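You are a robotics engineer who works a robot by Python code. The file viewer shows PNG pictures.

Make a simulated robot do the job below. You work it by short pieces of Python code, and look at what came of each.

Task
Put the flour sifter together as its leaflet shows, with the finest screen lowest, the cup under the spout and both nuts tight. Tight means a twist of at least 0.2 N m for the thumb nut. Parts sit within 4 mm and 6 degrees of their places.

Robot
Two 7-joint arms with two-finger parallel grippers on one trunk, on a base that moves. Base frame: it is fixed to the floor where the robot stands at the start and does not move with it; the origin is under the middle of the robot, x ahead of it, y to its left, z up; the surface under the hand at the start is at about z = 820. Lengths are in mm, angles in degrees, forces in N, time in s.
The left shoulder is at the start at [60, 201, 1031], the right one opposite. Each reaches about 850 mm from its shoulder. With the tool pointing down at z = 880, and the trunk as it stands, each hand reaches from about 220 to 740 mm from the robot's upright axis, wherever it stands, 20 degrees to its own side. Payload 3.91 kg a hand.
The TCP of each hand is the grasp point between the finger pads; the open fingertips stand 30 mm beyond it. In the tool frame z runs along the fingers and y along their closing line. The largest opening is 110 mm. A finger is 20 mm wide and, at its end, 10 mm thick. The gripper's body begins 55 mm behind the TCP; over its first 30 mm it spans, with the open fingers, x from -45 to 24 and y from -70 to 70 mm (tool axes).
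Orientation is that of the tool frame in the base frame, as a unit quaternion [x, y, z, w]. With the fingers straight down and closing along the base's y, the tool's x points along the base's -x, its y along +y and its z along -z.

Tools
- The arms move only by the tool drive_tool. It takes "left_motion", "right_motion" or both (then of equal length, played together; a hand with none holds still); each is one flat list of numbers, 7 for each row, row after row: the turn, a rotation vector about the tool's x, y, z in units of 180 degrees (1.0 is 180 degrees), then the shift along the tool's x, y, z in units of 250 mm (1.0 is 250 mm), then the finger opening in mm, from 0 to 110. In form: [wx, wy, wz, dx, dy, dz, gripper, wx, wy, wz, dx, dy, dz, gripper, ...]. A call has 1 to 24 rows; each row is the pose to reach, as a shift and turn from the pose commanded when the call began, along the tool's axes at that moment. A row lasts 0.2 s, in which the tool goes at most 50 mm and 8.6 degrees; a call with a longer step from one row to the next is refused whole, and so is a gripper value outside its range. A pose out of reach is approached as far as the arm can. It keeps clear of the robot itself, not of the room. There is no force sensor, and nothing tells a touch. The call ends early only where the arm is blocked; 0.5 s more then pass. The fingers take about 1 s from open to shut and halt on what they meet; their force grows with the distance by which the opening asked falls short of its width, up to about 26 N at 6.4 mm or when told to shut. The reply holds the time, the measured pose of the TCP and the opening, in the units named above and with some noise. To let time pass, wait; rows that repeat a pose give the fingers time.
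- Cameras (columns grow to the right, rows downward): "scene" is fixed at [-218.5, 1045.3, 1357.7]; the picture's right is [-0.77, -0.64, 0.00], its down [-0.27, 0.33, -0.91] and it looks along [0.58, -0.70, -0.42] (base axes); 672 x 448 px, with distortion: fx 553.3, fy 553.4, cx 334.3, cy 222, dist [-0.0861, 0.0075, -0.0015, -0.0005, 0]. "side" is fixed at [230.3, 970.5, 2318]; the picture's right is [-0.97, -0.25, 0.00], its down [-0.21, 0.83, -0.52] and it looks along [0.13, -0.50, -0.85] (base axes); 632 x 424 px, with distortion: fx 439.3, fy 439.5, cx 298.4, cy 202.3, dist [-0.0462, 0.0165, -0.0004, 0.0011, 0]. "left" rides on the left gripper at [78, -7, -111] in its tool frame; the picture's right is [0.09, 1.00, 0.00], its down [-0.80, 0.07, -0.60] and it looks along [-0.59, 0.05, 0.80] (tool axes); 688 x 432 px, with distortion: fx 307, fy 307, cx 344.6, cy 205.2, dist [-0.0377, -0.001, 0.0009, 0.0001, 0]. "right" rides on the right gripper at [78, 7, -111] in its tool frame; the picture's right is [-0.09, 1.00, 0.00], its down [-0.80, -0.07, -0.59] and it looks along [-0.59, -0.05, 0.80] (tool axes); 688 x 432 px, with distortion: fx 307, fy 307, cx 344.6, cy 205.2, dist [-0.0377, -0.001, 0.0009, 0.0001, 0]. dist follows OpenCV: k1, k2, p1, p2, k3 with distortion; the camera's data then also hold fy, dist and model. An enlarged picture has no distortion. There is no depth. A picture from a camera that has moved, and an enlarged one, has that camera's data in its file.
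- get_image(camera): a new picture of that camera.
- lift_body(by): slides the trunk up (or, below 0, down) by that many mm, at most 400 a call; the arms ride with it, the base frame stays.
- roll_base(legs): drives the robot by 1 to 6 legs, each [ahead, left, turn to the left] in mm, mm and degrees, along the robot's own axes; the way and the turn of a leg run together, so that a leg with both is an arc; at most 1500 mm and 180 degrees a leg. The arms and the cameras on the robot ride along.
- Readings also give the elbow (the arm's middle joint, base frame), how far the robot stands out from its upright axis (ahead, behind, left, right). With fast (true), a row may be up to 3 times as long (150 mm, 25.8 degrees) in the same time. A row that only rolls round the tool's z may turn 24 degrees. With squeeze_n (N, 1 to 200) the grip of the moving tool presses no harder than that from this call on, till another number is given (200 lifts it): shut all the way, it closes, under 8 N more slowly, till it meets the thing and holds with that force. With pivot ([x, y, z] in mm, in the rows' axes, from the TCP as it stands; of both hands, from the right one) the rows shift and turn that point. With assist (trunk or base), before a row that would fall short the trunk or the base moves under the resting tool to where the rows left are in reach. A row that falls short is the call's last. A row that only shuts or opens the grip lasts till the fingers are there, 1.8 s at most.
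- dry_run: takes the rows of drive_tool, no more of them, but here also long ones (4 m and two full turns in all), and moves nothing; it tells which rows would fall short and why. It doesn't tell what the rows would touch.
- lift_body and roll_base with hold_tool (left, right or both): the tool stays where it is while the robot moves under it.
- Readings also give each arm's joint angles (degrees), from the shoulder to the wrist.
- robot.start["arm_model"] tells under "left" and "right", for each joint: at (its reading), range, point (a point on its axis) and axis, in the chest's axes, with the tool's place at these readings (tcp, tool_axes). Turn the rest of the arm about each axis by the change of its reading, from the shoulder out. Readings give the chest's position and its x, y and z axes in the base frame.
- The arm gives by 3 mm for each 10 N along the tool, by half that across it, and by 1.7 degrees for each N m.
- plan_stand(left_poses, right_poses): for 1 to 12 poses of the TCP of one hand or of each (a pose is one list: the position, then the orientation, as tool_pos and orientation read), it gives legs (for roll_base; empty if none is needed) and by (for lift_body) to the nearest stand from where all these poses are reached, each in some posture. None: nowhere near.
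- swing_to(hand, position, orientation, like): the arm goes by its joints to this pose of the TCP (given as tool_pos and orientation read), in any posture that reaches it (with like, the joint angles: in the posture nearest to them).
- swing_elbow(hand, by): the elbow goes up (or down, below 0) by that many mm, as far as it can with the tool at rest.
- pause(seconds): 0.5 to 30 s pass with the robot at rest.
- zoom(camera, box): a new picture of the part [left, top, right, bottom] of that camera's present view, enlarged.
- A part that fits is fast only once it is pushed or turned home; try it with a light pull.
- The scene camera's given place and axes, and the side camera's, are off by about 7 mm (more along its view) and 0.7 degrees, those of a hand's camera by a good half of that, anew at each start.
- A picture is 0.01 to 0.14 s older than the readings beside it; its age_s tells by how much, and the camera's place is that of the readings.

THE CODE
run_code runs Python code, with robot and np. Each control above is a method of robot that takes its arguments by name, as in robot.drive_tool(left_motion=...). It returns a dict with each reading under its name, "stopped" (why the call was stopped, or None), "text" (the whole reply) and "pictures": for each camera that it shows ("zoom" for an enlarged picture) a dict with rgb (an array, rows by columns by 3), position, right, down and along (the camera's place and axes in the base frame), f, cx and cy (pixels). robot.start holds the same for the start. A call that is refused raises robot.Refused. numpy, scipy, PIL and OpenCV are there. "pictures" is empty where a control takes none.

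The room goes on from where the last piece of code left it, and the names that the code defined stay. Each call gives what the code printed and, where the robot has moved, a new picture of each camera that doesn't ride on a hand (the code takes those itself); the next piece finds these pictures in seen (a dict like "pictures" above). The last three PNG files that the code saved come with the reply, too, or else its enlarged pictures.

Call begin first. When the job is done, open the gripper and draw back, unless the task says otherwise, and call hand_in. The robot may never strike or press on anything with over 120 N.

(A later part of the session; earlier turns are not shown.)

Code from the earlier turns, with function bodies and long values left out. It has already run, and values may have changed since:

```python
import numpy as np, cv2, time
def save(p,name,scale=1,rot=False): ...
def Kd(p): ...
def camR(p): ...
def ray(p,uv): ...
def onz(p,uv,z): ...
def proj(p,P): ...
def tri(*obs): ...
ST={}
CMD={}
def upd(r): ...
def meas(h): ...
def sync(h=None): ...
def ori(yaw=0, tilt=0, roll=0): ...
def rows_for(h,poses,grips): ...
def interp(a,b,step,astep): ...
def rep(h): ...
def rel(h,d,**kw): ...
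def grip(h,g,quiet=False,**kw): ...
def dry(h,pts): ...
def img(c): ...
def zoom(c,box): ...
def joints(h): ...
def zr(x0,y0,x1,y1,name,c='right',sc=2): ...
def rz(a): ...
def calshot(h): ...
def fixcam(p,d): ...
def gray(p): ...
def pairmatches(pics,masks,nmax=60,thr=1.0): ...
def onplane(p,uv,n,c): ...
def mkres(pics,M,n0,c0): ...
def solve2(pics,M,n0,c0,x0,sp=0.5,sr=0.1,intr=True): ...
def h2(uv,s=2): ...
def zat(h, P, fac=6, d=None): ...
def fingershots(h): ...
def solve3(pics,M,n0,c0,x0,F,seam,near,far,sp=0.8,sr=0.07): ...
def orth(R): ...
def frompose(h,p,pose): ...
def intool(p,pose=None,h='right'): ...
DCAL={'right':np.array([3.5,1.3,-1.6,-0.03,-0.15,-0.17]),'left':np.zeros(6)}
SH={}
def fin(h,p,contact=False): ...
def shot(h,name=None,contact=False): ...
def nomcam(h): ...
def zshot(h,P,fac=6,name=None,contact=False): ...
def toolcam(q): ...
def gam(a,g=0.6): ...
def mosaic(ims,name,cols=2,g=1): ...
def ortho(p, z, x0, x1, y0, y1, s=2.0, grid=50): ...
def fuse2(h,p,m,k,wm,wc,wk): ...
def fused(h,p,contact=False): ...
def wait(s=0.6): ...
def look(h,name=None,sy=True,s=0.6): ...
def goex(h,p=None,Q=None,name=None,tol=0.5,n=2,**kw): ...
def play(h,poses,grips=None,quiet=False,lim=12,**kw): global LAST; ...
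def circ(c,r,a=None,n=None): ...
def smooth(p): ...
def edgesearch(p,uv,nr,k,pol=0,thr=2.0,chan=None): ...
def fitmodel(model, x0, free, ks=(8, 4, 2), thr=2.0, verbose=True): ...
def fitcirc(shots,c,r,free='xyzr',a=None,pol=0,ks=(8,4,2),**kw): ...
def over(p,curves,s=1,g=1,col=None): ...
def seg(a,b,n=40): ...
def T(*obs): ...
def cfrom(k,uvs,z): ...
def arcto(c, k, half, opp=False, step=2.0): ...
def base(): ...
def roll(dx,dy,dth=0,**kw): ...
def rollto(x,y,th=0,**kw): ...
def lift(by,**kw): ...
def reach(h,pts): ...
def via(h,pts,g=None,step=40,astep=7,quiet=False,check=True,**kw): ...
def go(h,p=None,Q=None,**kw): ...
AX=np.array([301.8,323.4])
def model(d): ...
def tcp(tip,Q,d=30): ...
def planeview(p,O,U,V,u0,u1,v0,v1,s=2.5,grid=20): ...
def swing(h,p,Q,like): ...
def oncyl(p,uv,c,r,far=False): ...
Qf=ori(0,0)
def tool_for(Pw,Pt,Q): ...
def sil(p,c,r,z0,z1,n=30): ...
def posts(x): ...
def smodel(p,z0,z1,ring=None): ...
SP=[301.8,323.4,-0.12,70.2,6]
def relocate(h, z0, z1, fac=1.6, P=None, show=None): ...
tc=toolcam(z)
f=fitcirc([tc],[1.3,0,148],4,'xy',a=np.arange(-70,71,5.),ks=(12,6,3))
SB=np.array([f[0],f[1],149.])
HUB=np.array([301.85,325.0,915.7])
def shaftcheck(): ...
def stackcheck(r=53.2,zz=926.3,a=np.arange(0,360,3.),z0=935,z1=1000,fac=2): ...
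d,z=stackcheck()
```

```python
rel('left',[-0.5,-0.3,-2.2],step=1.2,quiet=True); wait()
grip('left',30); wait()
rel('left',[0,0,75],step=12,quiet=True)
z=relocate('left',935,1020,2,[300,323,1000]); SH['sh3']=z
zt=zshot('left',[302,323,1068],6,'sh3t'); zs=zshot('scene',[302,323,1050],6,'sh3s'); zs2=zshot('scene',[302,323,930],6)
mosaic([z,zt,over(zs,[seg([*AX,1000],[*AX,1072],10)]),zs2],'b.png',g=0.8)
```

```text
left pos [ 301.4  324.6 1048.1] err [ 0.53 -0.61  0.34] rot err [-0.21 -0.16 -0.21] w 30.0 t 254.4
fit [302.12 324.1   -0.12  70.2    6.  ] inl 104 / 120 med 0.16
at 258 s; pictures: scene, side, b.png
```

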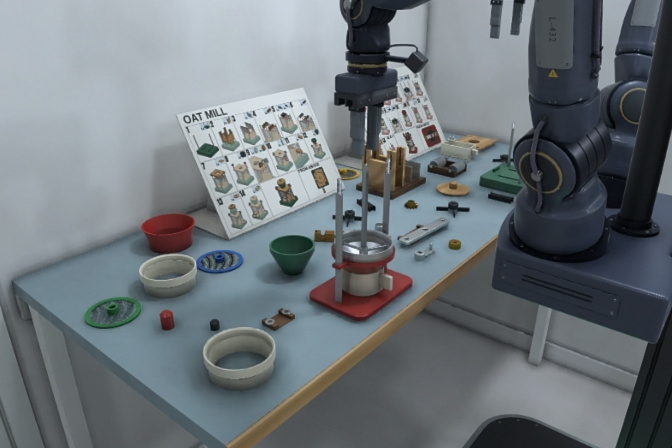

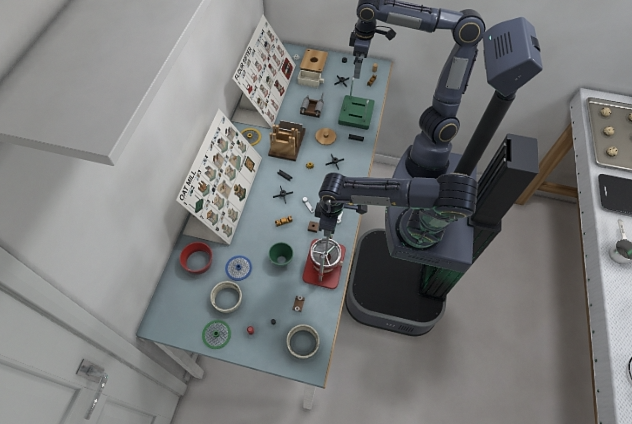

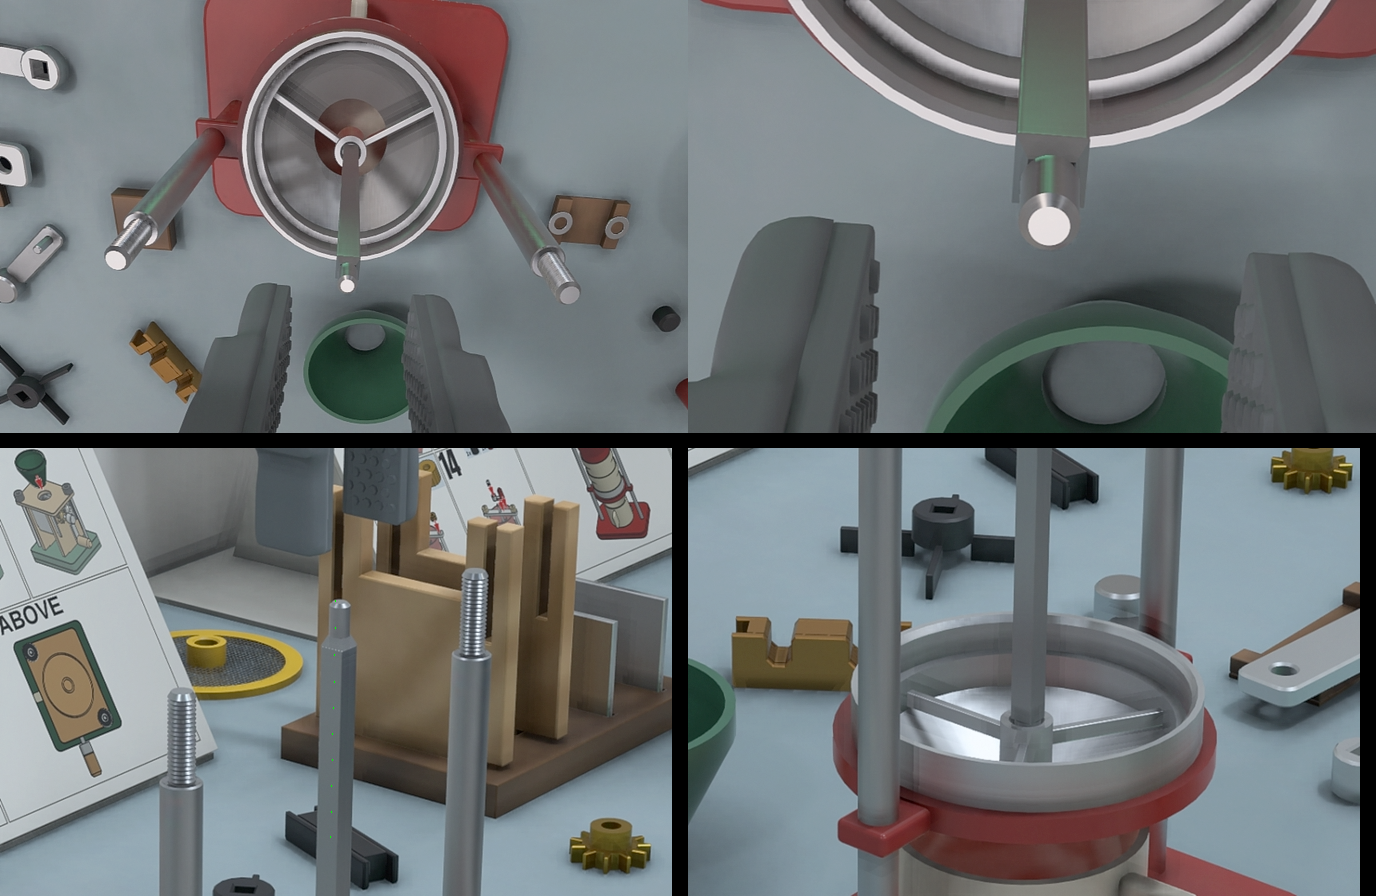

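```python
z=SH['sh3']
rim=fitcirc([z],[*AX,926],53.2,'xyz',ks=(8,4,2),pol=-1); print(rim[:2]-AX)
print('shaft top',T(('sh3',(347,285)),('sh3s',(339,603-448))))
print('studs',T(('sh3',(570,294)),('sh3s',(181,691-448))),T(('sh3',(115,260)),('sh3s',(475,572-448))))
def ps(h,poses):
    r=robot.plan_stand(**{h+'_poses':[[float(v) for v in list(p)+list(Q.as_quat())] for p,Q in poses]}); print(r['text'][:300])
Qa=ori(0,40); Qb=ori(0,45)*rz(180)
ps('left',[(tcp([302,323,zz],Qa),Qa) for zz in(925,1000,1090)])
ps('left',[(tcp([302,323,zz],Qb),Qb) for zz in(925,1000,1090)])
ps('left',[(tcp([602,415,830],Qa),Qa)]+[(tcp([302,323,zz],Qa),Qa) for zz in(925,1000,1090)])
```

```text
fit [301.21 323.41 925.    53.2 ] inl 116 / 120 med 0.08
[-0.59  0.01]
shaft top (array([ 300.38,  323.55, 1071.55]), [0.0, 0.0])
studs (array([ 301.43,  393.71, 1063.92]), [0.0, 0.0]) (array([ 301.49,  253.04, 1063.59]), [0.1, 0.1])
legs: [[-75.0, 0.0, 0.0]]
by: 0.0
legs: [[0.0, -75.0, 0.0]]
by: 0.0
legs: [[0.0, -75.0, 0.0]]
by: 0.0
at 258 s; pictures: scene, side
```

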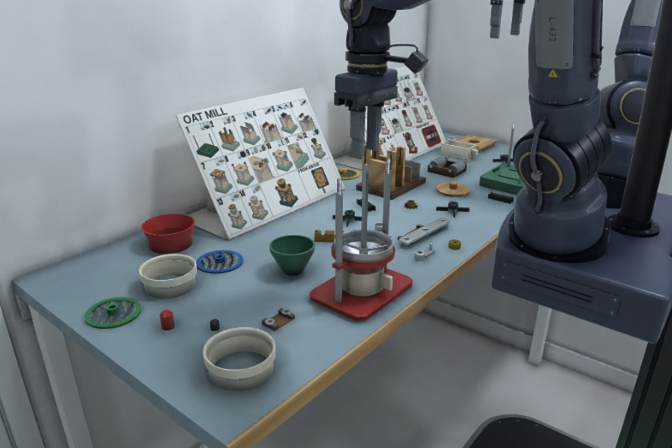

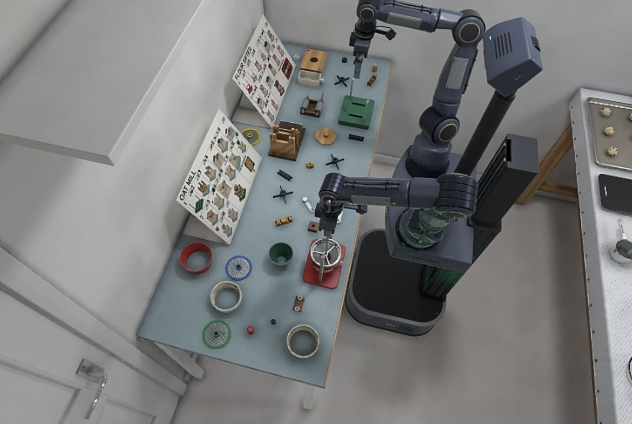

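```python
HT=np.array([-3.2,0,24.1])
Qt=ori(0,-30); Qk=ori(110,-30)
B=np.array([601.7,415.4,835])
go('left',[330,330,1160],Qf,quiet=True)
print(reach('left',[([500,440,1100],ori(60,-10)),(tool_for(B+[0,0,100],HT,Qk),Qk),(tool_for(B,HT,Qk),Qk),(tool_for(B+[0,0,150],HT,Qk),Qk),([450,450,1130],ori(60,-30)),(tool_for([*AX,1100],HT,Qt),Qt),(tool_for([*AX,925],HT,Qt),Qt)]))
```

```text
(True, 'every row is in reach')
at 259 s; pictures: scene, side
```

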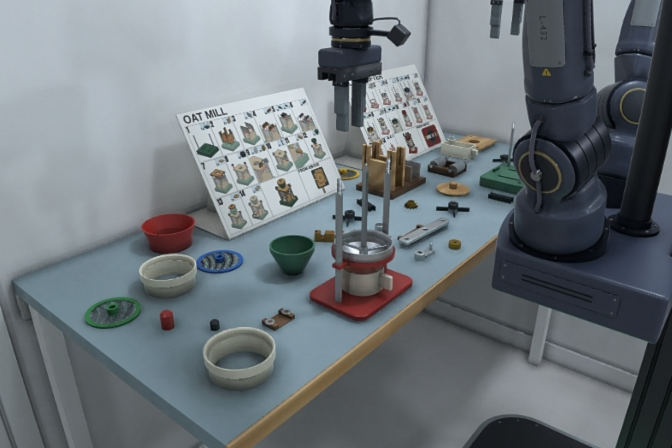

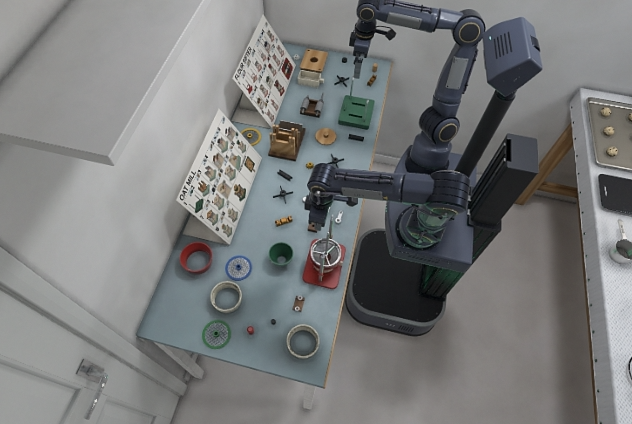

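```python
via('left',[([400,400,1160],ori(20,0)),([500,440,1100],ori(60,-10)),(tool_for(B+[0,0,100],HT,Qk),Qk)],g=36,quiet=True)
look('left','b1'); z1=zshot('left',B,3,'b1z')
go('left',tool_for(B+[0,0,25],HT,Qk),Qk,step=20,quiet=True); look('left','b2'); z2=zshot('left',B,2,'b2z'); z3=zshot('left',B,6,'b2h'); joints('left')
zs=zshot('scene',B+[0,0,10],6,'b2s')
d1=fitcirc([z1],[601.7,415.4,824.7],48.4,'xyz',ks=(10,5,2))
d2=fitcirc([z2],[601.7,415.4,824.7],48.4,'xyz',ks=(12,6,2))
hh=fitcirc([z3],[d2[0],d2[1],d2[2]+10],9,'xyr',ks=(10,5,2))
hi=fitcirc([z3],hh[:3],5.9,'xyr',ks=(8,4,2))
mosaic([over(z2,[circ(d2[:3],d2[3])],1,0.8),over(z3,[circ(hh[:3],hh[3]),circ(hi[:3],hi[3])],1,0.8),over(zs,[circ(d1[:3],48.4),circ(d1[:3]+[0,0,10],9)],1,0.8)],'a.png')
```

```text
left [23.2, 72.4, -15.4, 31.5, 27.7, 73.5, 73.5] elbow [303.5, 391.9, 1183.8] chest [-49.4, 35.9, 1130.6]
fit [601.11 415.95 823.35  48.4 ] inl 80 / 120 med 0.10
fit [600.86 415.67 823.83  48.4 ] inl 69 / 120 med 0.11
fit [600.77 415.74 833.83  10.  ] inl 90 / 120 med 0.26
fit [601.08 415.62 833.83   5.62] inl 120 / 120 med 0.11
at 266 s; pictures: scene, side, a.png
```

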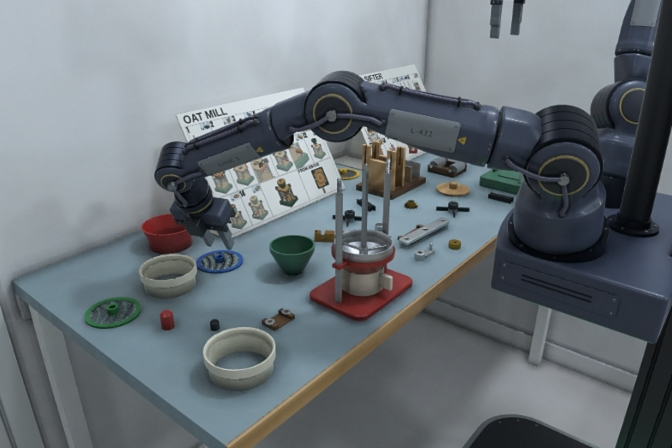

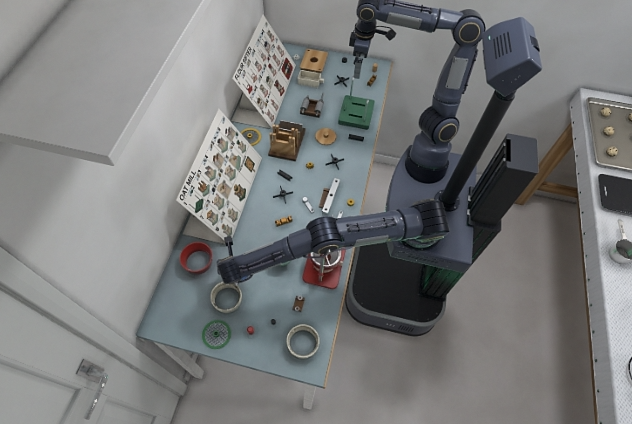

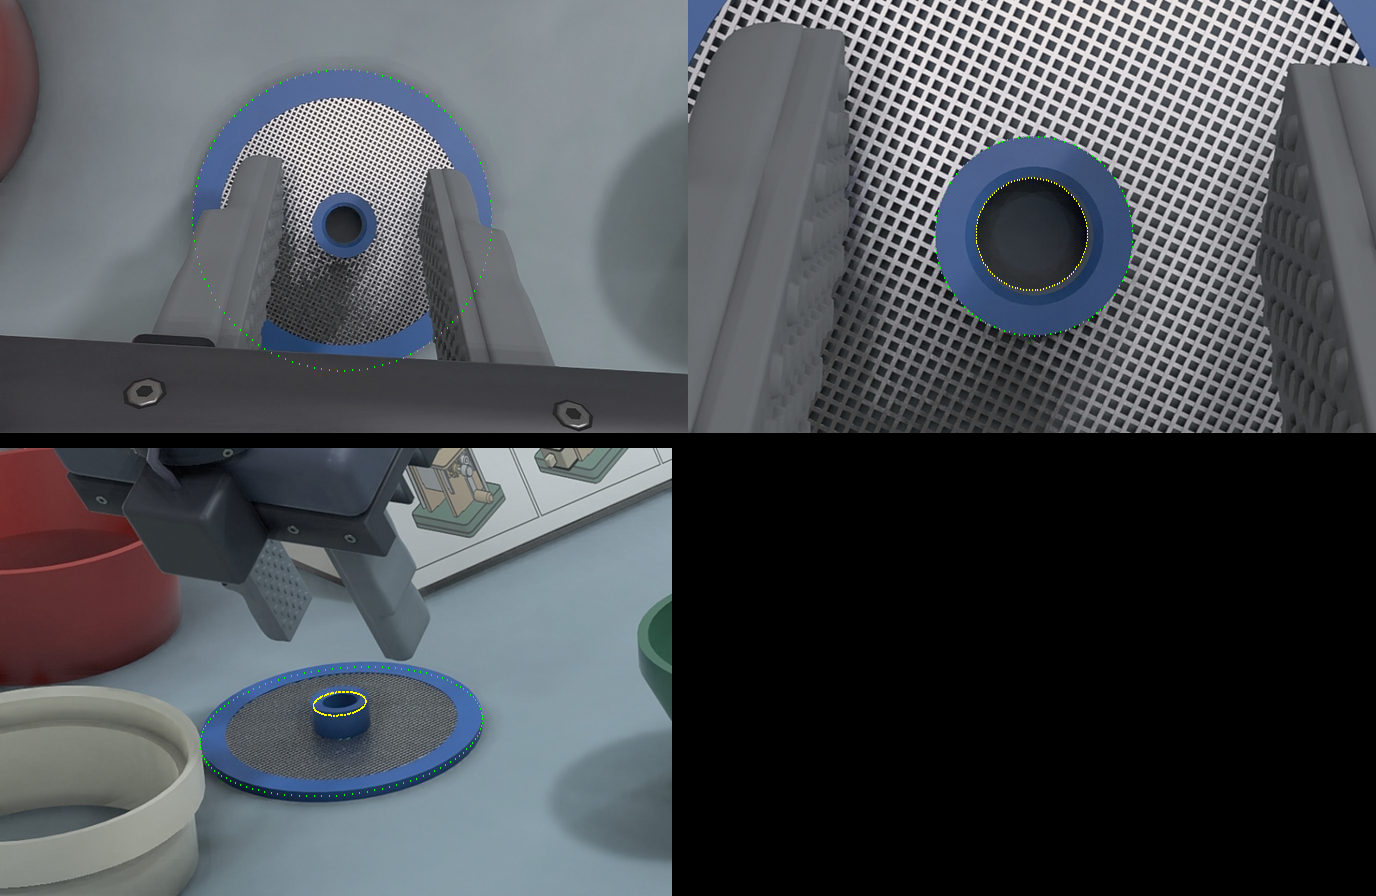

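```python
def segd(a,b,p):
    ab=b-a;t=np.clip((p-a)@ab/(ab@ab),0,1);return np.linalg.norm(a+t*ab-p)
TOPS=[np.array(v,float) for v in([301.7,393.6,1066],[301.7,253.2,1066],[301,323.5,1075])]
def shoulder(h): return np.array(ST['chest position'])+np.array(ST['chest axes']).T@np.array([58.5,201 if h=='left' else -202,0])
def clear(h,pose=None):
    S=shoulder(h);t,Q=meas(h);W=t-Q.apply([0,0,205]);E=np.array(ST[h+'_elbow'])
    if pose is not None:
        a,b=np.linalg.norm(E-S),np.linalg.norm(W-E);u=(W-S)/np.linalg.norm(W-S);n=(E-S)-u*((E-S)@u)
        W=pose[0]-pose[1].apply([0,0,205]);L=np.linalg.norm(W-S);u=(W-S)/L;n=n-u*(n@u);n/=np.linalg.norm(n)
        x=(a*a-b*b+L*L)/(2*L);E=S+u*x+n*np.sqrt(max(a*a-x*x,0))
    pts=[T_-[0,0,dz] for T_ in TOPS for dz in(0,40,80)]
    d=min(min(segd(S,E,p)-62,segd(E,W,p)-50) for p in pts); print(h,'arm clearance to posts %.0f'%d,'elbow',E); return d
tg=tool_for([600.85,415.7,833.8],HT,Qk)
clear('left'); d=clear('left',(tg,Qk))
if d>20:
    go('left',tg+[0,0,6],Qk,step=8,quiet=True); look('left'); z2=zshot('left',B,2)
    d2=fitcirc([z2],[600.9,415.7,823.8],48.4,'xyz',a=np.arange(200,381,3.),ks=(12,6,2))
    tg=tool_for(d2[:3]+[0,0,10],HT,Qk); print(tg-CMD['left'][0])
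    go('left',tg,Qk,step=3,quiet=True); wait(); clear('left')
    zs=zshot('scene',B+[0,0,10],6)
    grip('left',0); wait(); zA=zshot('left',B,2)
    rel('left',[0,0,20],step=5); look('left'); zB=zshot('left',B+[0,0,20],2,'b3z')
    mosaic([zA,zB,zs,zshot('scene',B+[0,0,10],6)],'a.png',g=0.8)
```

```text
left arm clearance to posts 54 elbow [ 303.5  391.9 1183.8]
left arm clearance to posts 33 elbow [ 305.63  393.81 1161.97]
fit [601.63 415.78 824.09  48.4 ] inl 61 / 61 med 0.09
[-1.21  0.25 -5.91]
left arm clearance to posts 27 elbow [ 302.2  394.6 1155.6]
left pos [599.5 424.3 856.2] err [ 1.05 -0.2  -0.36] rot err [-0.21  0.   -0.03] w 17.8 t 269.6
left pos [598.8 426.  876.1] err [ 0.35  1.5  -0.46] rot err [-0.21  0.   -0.03] w 17.7 t 271.4
at 272 s; pictures: scene, side, a.png
```

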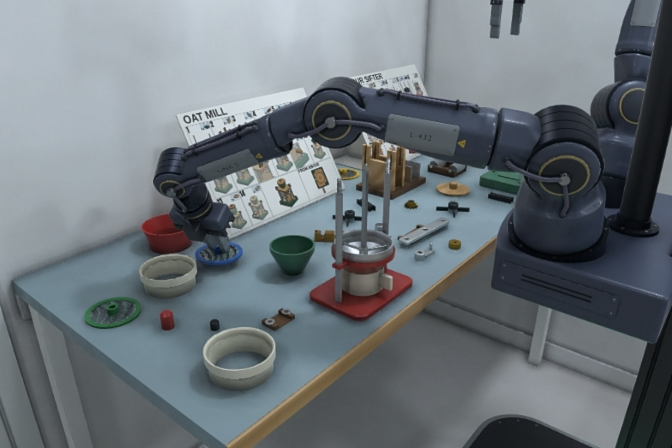

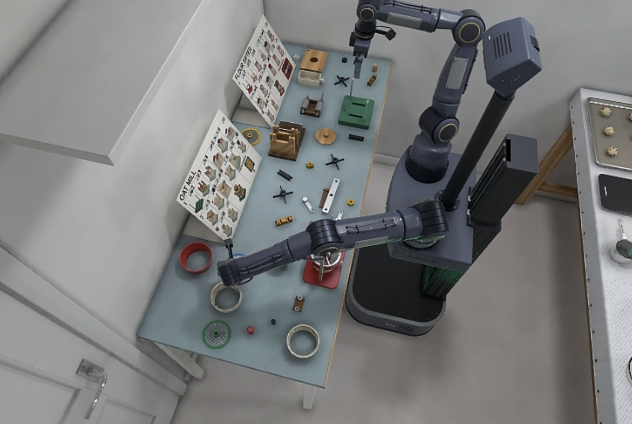

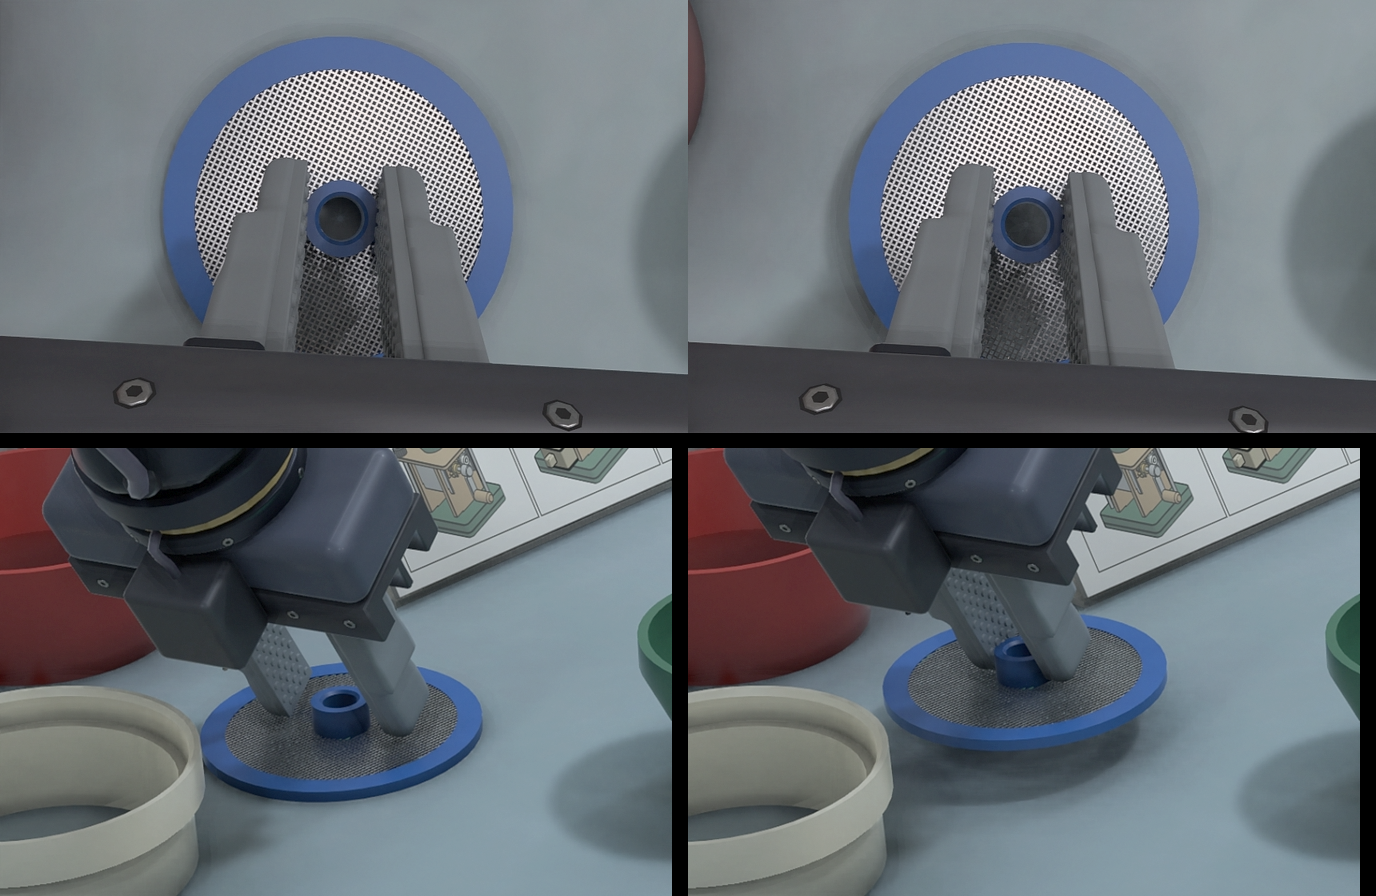

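```python
def handcam(q,Q):
    h=q['cam'];return fixcam(frompose(h,q,(np.zeros(3),Q)),DCAL[h])
def discfit(z,Q,c0,a=np.arange(75,286,3.)):
    hc=handcam(z,Q)
    def m(x):
        n=np.array([x[3]/57.3,x[4]/57.3,1]);n/=np.linalg.norm(n)
        return [(hc,circ(x[:3]-10*n,48.4,a,n),(0,-1,0.0)) if False else (hc,circ(x[:3]-10*n,48.4,a,n),0),(hc,circ(x[:3],10,np.r_[130:231:4.],n),0),(hc,circ(x[:3],10,np.r_[-50:51:4.],n),0),(hc,circ(x[:3],7.0,None,n),0)]
    x=fitmodel(m,np.r_[c0,0,0],[0,1,2],ks=(10,5,2),verbose=False); x=fitmodel(m,x,range(5),ks=(3,2))
    return x,hc,m
x,hc,m=discfit(zB,Qt,Qt.apply(HT)); SO=x[:3]; print(Qt.inv().apply(SO))
a=over(hc,[c[1] for c in m(x)],1,0.8)
via('left',[(tool_for(B+[0,0,150],HT,Qk),Qk),([470,450,1140],ori(60,-30)),(np.array([*AX,1110])-SO+[40,20,20],Qt),(np.array([300.4,323.5,1110])-SO,Qt)],step=30,quiet=True)
look('left'); joints('left'); clear('left')
z=zshot('left',CMD['left'][0]+SO,6,'b4z'); zs=zshot('scene',[302,323,1080],5,'b4s')
mosaic([a,gam(z['rgb'],0.8),gam(zs['rgb'],0.8)],'a.png')
```

```text
fit [ -8.98  -0.09 -21.52  -0.27   0.17] inl 220 / 243 med 0.14
[-2.98 -0.09 23.13]
left [-0.9, 20.3, -4.2, 93.0, -17.9, 97.0, 4.8] elbow [123.2, 343.1, 1430.9] chest [-51.3, 35.1, 1132.2]
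left arm clearance to posts 207 elbow [ 123.2  343.1 1430.9]
at 278 s; pictures: scene, side, a.png
```

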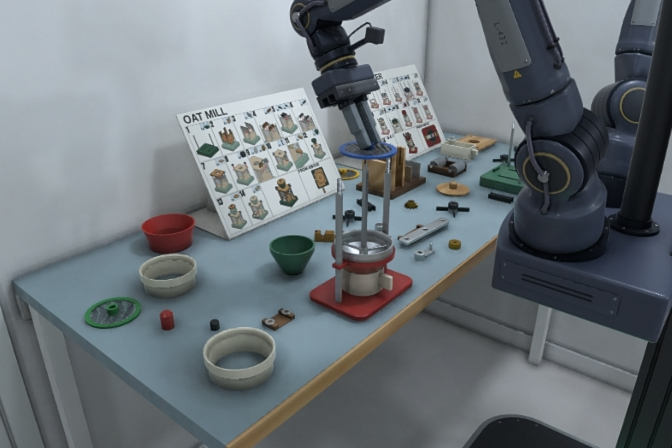

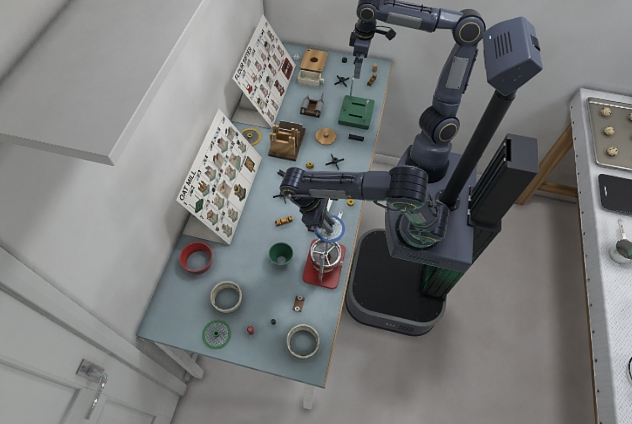

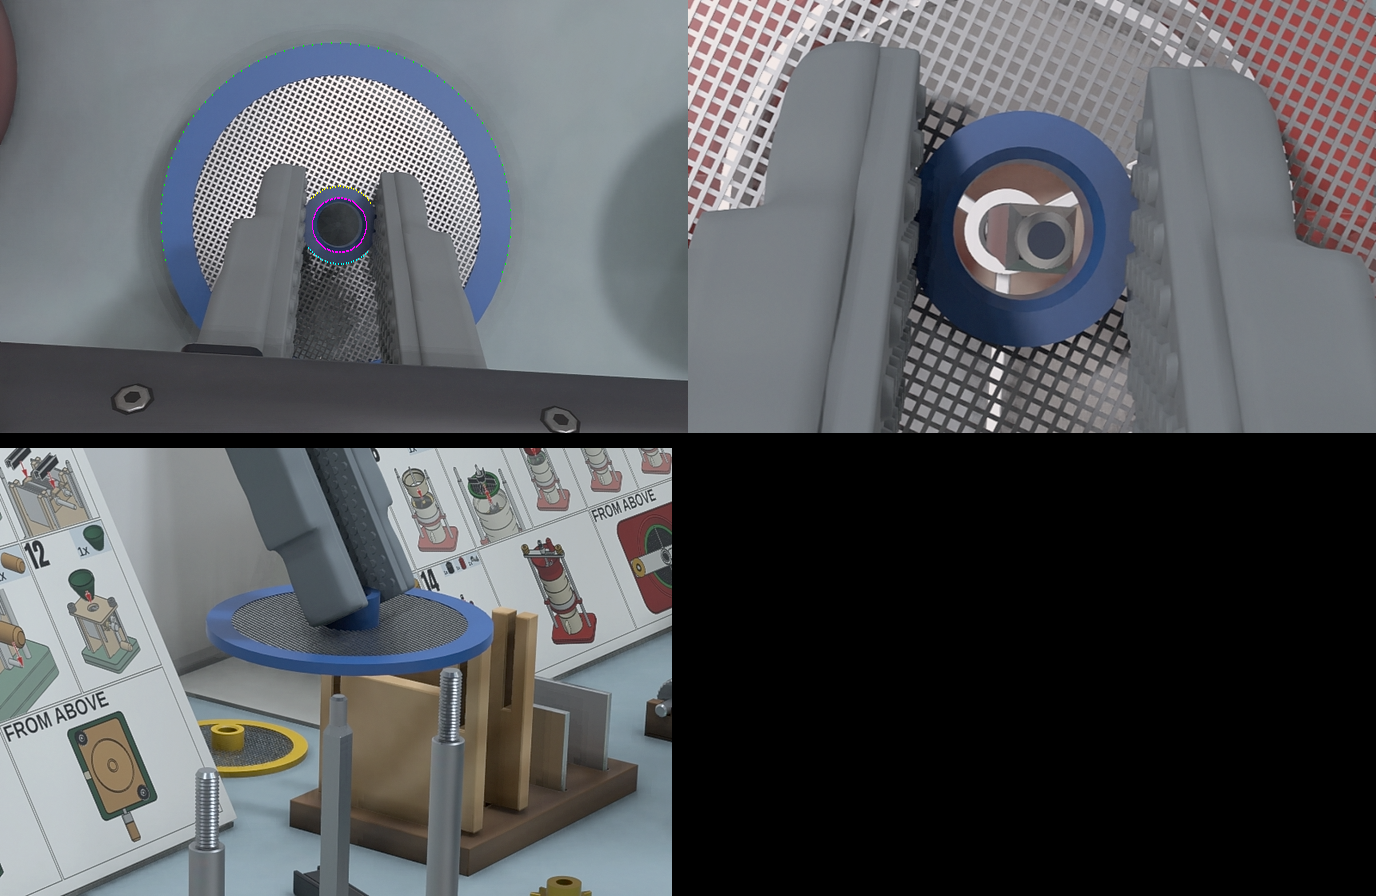

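```python
def tipfit(z,uv=None,c=None,zt=1071.6,r=2.0):
    c=onz(z,uv,zt) if c is None else np.r_[c[:2],zt]
    return fitcirc([z],c,r,'xy',ks=(8,4,2) if uv is not None else (14,8,4,2))[:3]
tp=tipfit(z,(358,241)); hub=z['tool'][0]+z['tool'][1].apply(Qt.inv().apply(SO)); print(tp,hub)
go('left',np.r_[tp[:2],1090]-SO,Qt,step=6,quiet=True); look('left')
z=zshot('left',CMD['left'][0]+SO,6); hub=z['tool'][0]+z['tool'][1].apply(Qt.inv().apply(SO))
tp=tipfit(z,c=tp); print(tp,hub)
a=over(z,[circ(tp,2)],1,0.8)
if np.linalg.norm((tp-hub)[:2])<2:
    go('left',np.r_[tp[:2],1082]-SO,Qt,step=4,quiet=True)
    rel('left',[0,0,-30],step=4,quiet=True); look('left')
    mosaic([a,gam(zshot('left',CMD['left'][0]+SO,2)['rgb'],0.8),gam(zshot('scene',[302,323,1050],5)['rgb'],0.8)],'a.png')
else: save(a,'a.png')
```

```text
fit [ 300.59  324.23 1071.6     2.  ] inl 120 / 120 med 0.07
[ 300.59  324.23 1071.6 ] [ 299.3   320.44 1108.4 ]
fit [ 300.85  325.2  1071.6     2.  ] inl 120 / 120 med 0.07
[ 300.85  325.2  1071.6 ] [ 301.04  325.74 1090.  ]
at 283 s; pictures: scene, side, a.png
```

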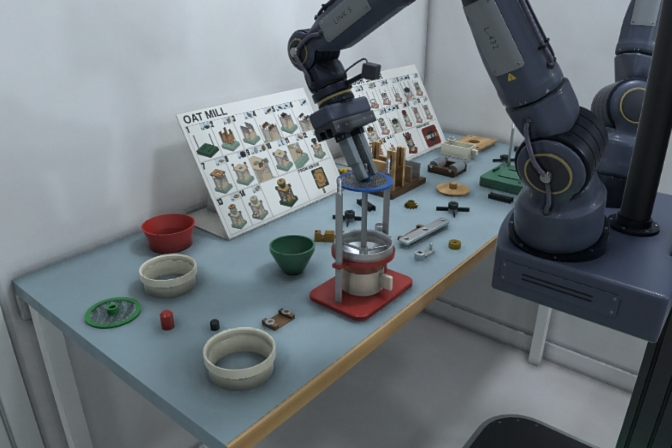

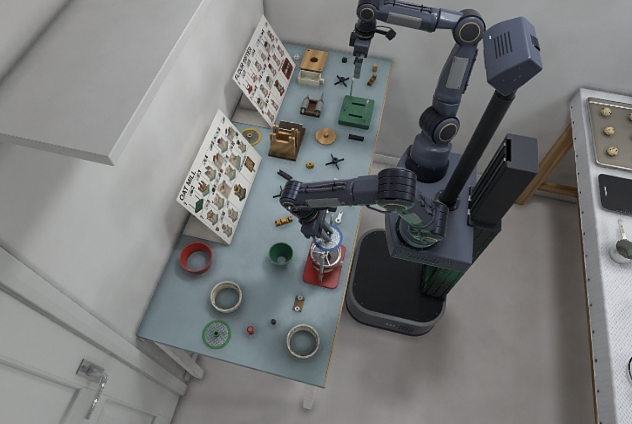

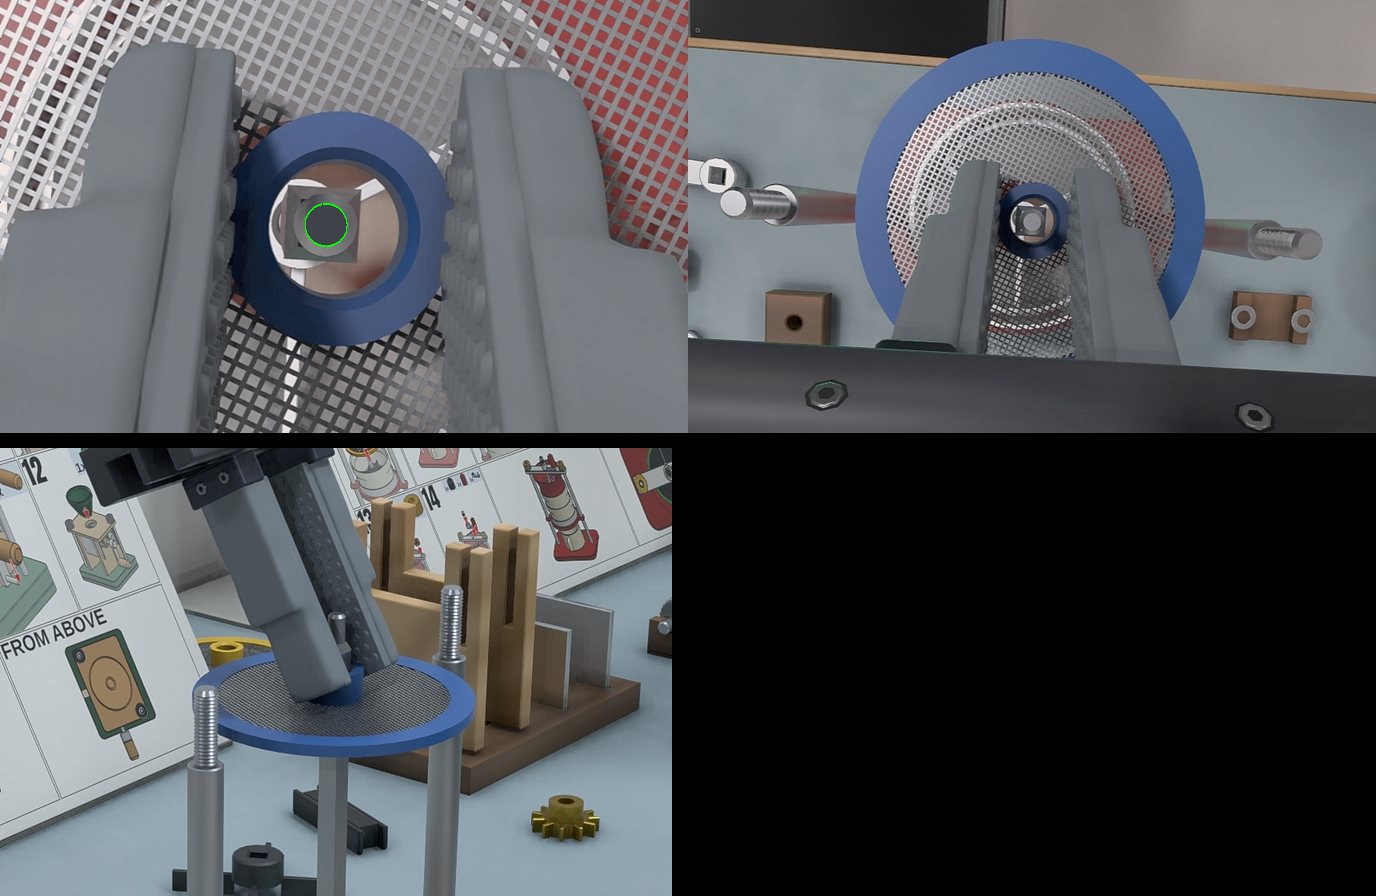

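```python
go('left',np.array([301.2,323.8,1000])-SO,Qt,step=8,quiet=True); look('left'); print(CMD['left'][0]+SO)
go('left',np.array([301.2,323.6,950])-SO,Qt,step=8,quiet=True); look('left'); print(CMD['left'][0]+SO)
z=zshot('left',CMD['left'][0]+SO,1.5,'b5z')
x=fitmodel(smodel(z,950,1000),SP,[0,1],ks=(10,5,3,2))
mosaic([over(z,[m[1] for m in smodel(z,950,1000)(x)],1,0.8),gam(zshot('scene',[302,323,1010],2.6)['rgb'],0.8)],'a.png')
```

```text
[299.65 324.19 999.19]
[302.06 322.68 948.22]
fit [301.65 324.17  -0.12  70.2    6.  ] inl 120 / 120 med 0.12
at 288 s; pictures: scene, side, a.png
```

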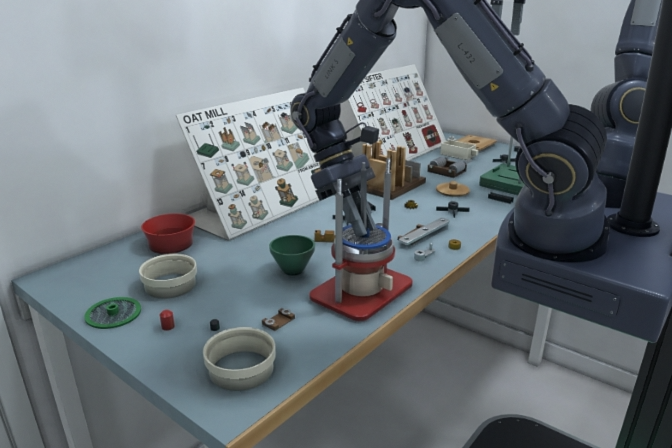

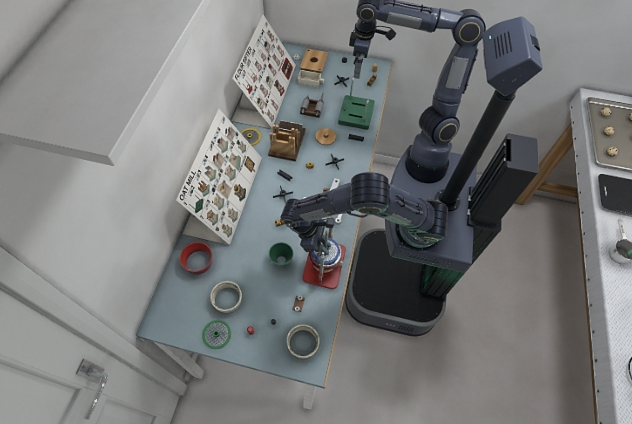

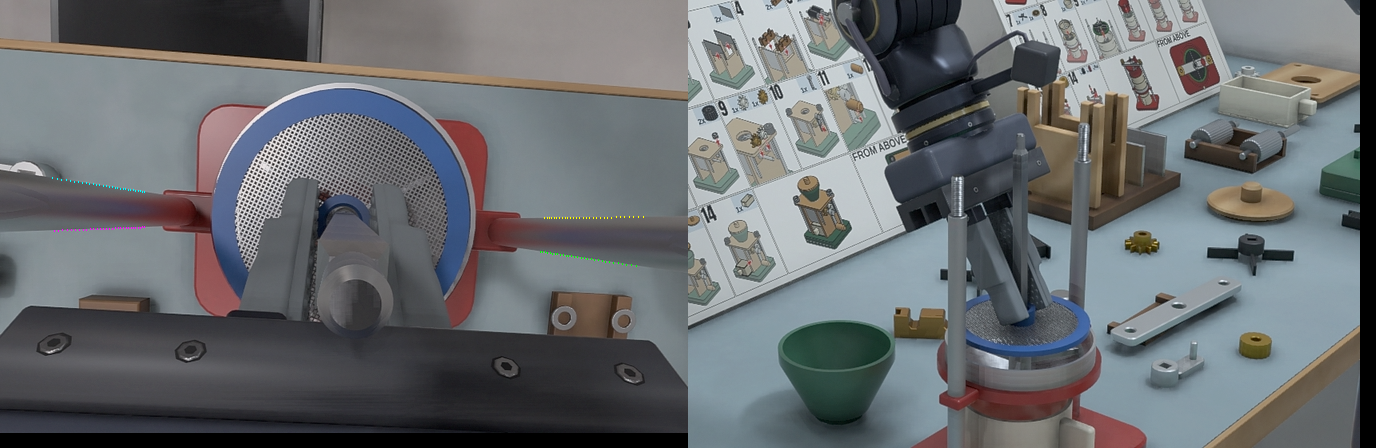

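```python
rel('left',[-0.9,1.2,-9],step=4,quiet=True); rel('left',[0,0,-7.5],step=2.5,quiet=True); wait(); rep('left')
s1=zshot('scene',[302,323,925],6)
grip('left',34); wait()
rel('left',[6,0,25],step=8,quiet=True); rel('left',[25,0,60],step=15,quiet=True)
look('left'); z=zshot('left',[302,323,925],2.5,'b6z')
mosaic([s1,zshot('scene',[302,323,925],6),z],'a.png',g=0.8)
```

```text
left pos [311.  324.  953.2] err [ 0.86  0.03 -0.04] rot err [-0.19  0.1   0.09] w 17.7 t 291.1
left pos [311.4 324.2 953. ] err [ 1.26  0.23 -0.24] rot err [-0.19  0.1   0.09] w 33.9 t 291.9
at 296 s; pictures: scene, side, a.png
```

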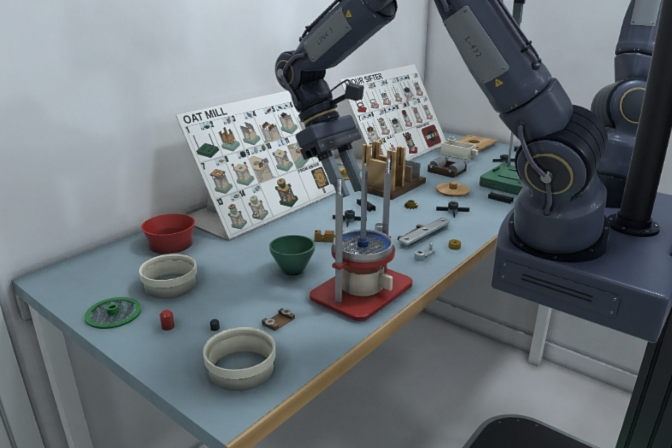

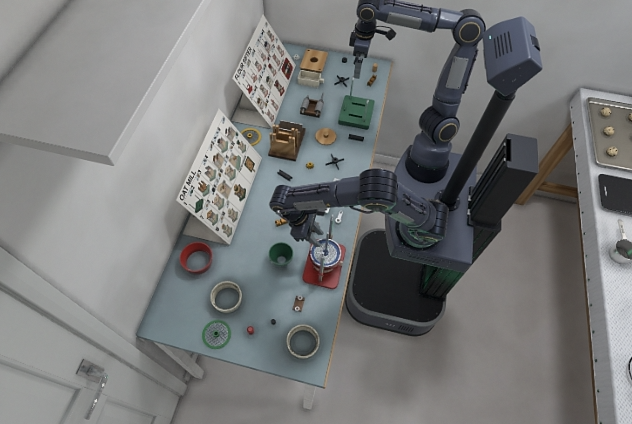

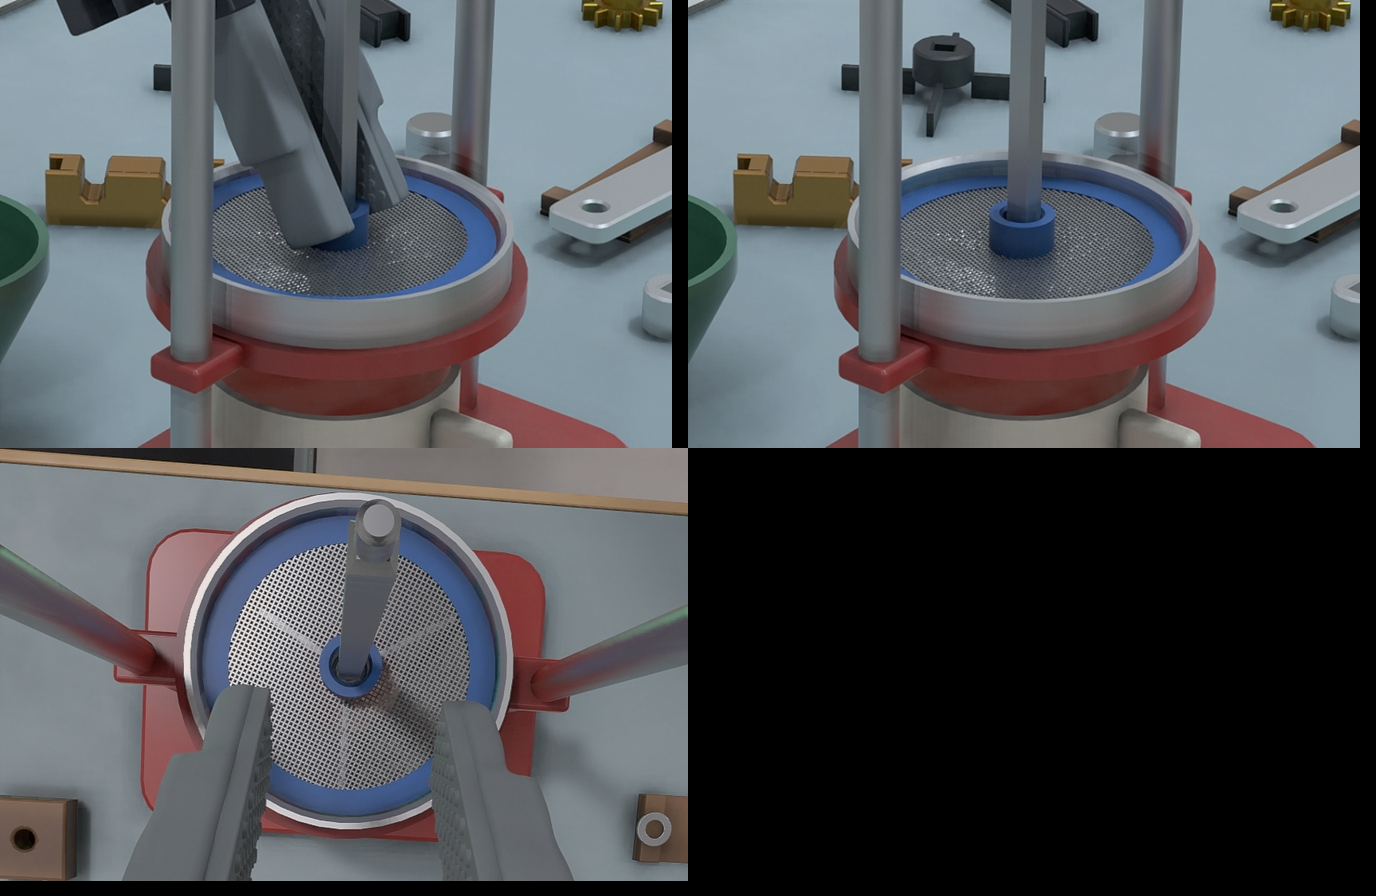

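```python
PA=np.array([545,72,842.]); Qk=ori(120,-30)
via('left',[([390,323,1130],Qt),([450,200,1130],ori(50,-20)),([500,120,1080],ori(100,-25)),(tool_for(PA+[0,0,90],HT,Qk),Qk)],g=38,quiet=True)
look('left','p1'); clear('left'); joints('left'); z=zshot('left',PA,4,'p1z'); zs=zshot('scene',PA,6,'p1s')
mosaic([z,zs],'a.png',g=0.5); save(ortho(z,842,500,600,20,130,6,10),'b.png')
```

```text
left arm clearance to posts 140 elbow [ 273.2  234.  1344.1]
left [-16.3, 54.0, -13.2, 82.9, 28.6, 31.4, 104.1] elbow [273.2, 234.0, 1344.1] chest [-50.1, 34.7, 1130.5]
at 301 s; pictures: scene, side, a.png, b.png
```

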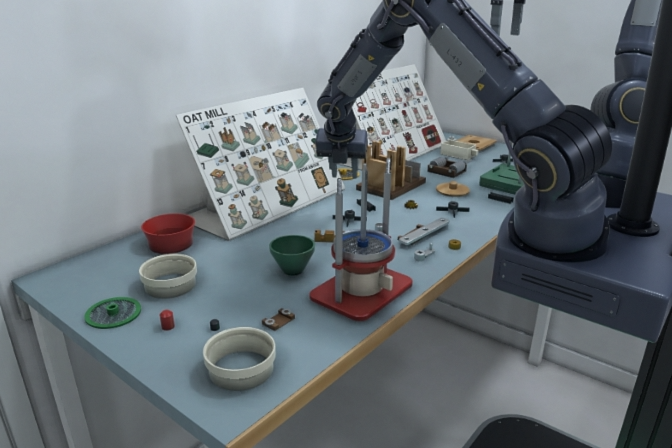

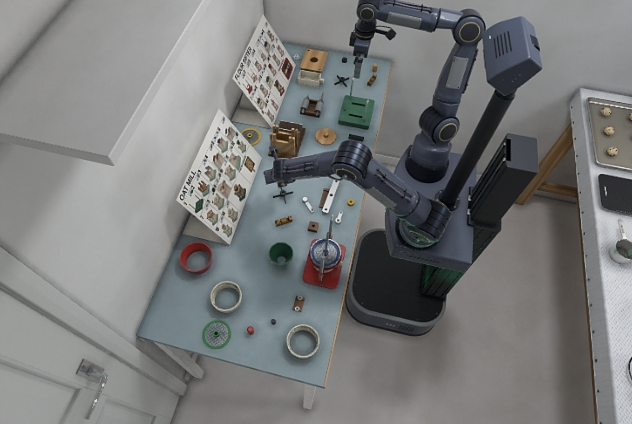

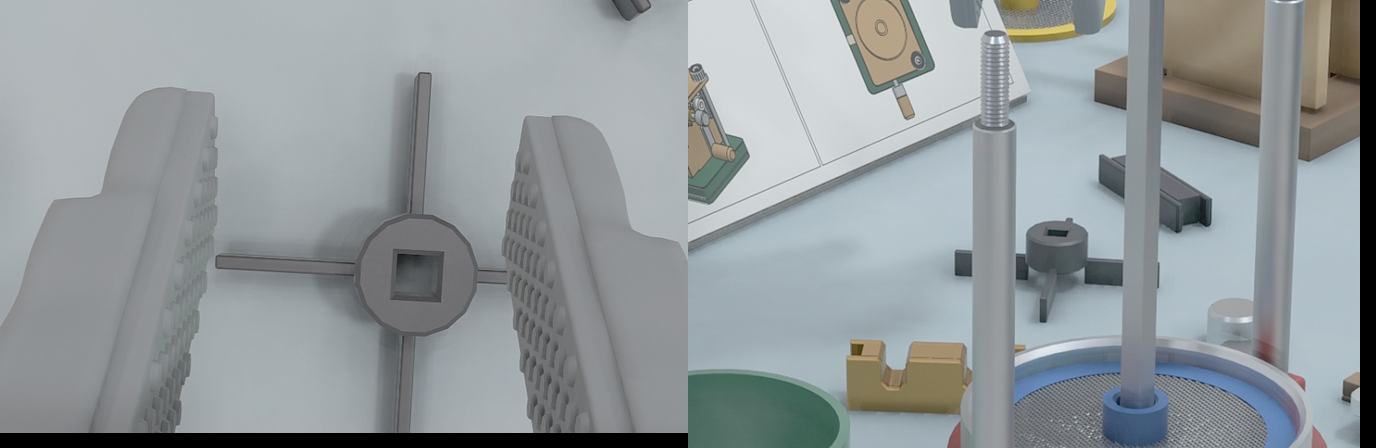

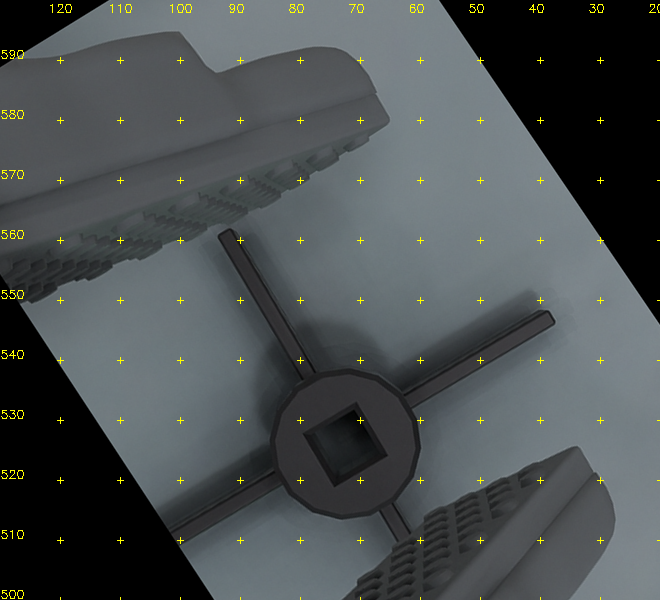

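```python
pt,e=T(('p1z',(417,275)),('p1s',(369,233)));print('hub top',pt,e)
zs=SH['p1s']
print('hub bottom',oncyl(zs,(369,276),pt,12.5),'hub top edge',oncyl(zs,(369,245),pt,12.5))
for uv in[(269,252),(269,274),(356,300),(356,321)]: print('blade end',oncyl(zs,uv,pt,41.5))
def sq(c,a,yaw,frac=0.75,n=12):
    out=[]
    for k in range(4):
        R=rz(yaw+90*k);out.append(seg(np.array(c)+R.apply([a,-a*frac,0]),np.array(c)+R.apply([a,a*frac,0]),n))
    return out
def blades(c,yaw,dz=-12.5,ks=range(4),r0=16,r1=38):
    out=[]
    for k in ks:
        R=rz(yaw+90*k)
        for s in(-1.5,1.5): out.append(seg(np.array(c)+R.apply([r0,s,dz]),np.array(c)+R.apply([r1,s,dz]),15))
    return out
def padmodel(p,bl=range(4)):
    return lambda x:[(p,s,0) for s in sq(x[:3],x[4],x[3])]+[(p,circ(x[:3]-[0,0,0.8],x[5]),0)]+[(p,s,0) for s in blades(x[:3],x[3],ks=bl)]
z=SH['p1z']; x=fitmodel(padmodel(z,[0,1,3]),[*onz(z,(417,275),pt[2]),29.5,5.1,12.4],[0,1,3,4,5],ks=(5,3,2),thr=1)
Qk=ori(x[3]+90,-30); HP=np.array([-2.4,0,22.7])
go('left',tool_for(x[:3]+[0,0,20],HP,Qk),Qk,step=15,quiet=True); look('left'); z2=zshot('left',x[:3],3.5,'p2z')
x2=fitmodel(padmodel(z2,[1,3]),x,[0,1,3],ks=(12,6,3,2),thr=1)
x3=fitmodel(padmodel(z2,[1,3]),x2,[0,1,3,4,5],ks=(3,2),thr=1)
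mosaic([over(z,[m[1] for m in padmodel(z)(x)],1,0.5),over(z2,[m[1] for m in padmodel(z2)(x2)],1,0.5)],'a.png')
```

```text
hub top [526.25  72.65 842.43] [0.3, 0.3]
hub bottom [518.74  82.64 828.85] hub top edge [518.85  82.72 842.4 ]
blade end [552.94 104.43 837.37]
blade end [553.03 104.35 827.66]
blade end [505.23 108.43 830.89]
blade end [505.17 108.39 821.81]
fit [526.    72.52 842.43  30.59   5.22  12.51] inl 232 / 258 med 0.26
fit [526.45  73.01 842.43  30.48   5.22  12.51] inl 216 / 228 med 0.32
fit [526.45  73.01 842.43  30.48   5.21  12.47] inl 211 / 228 med 0.27
at 303 s; pictures: scene, side, a.png
```

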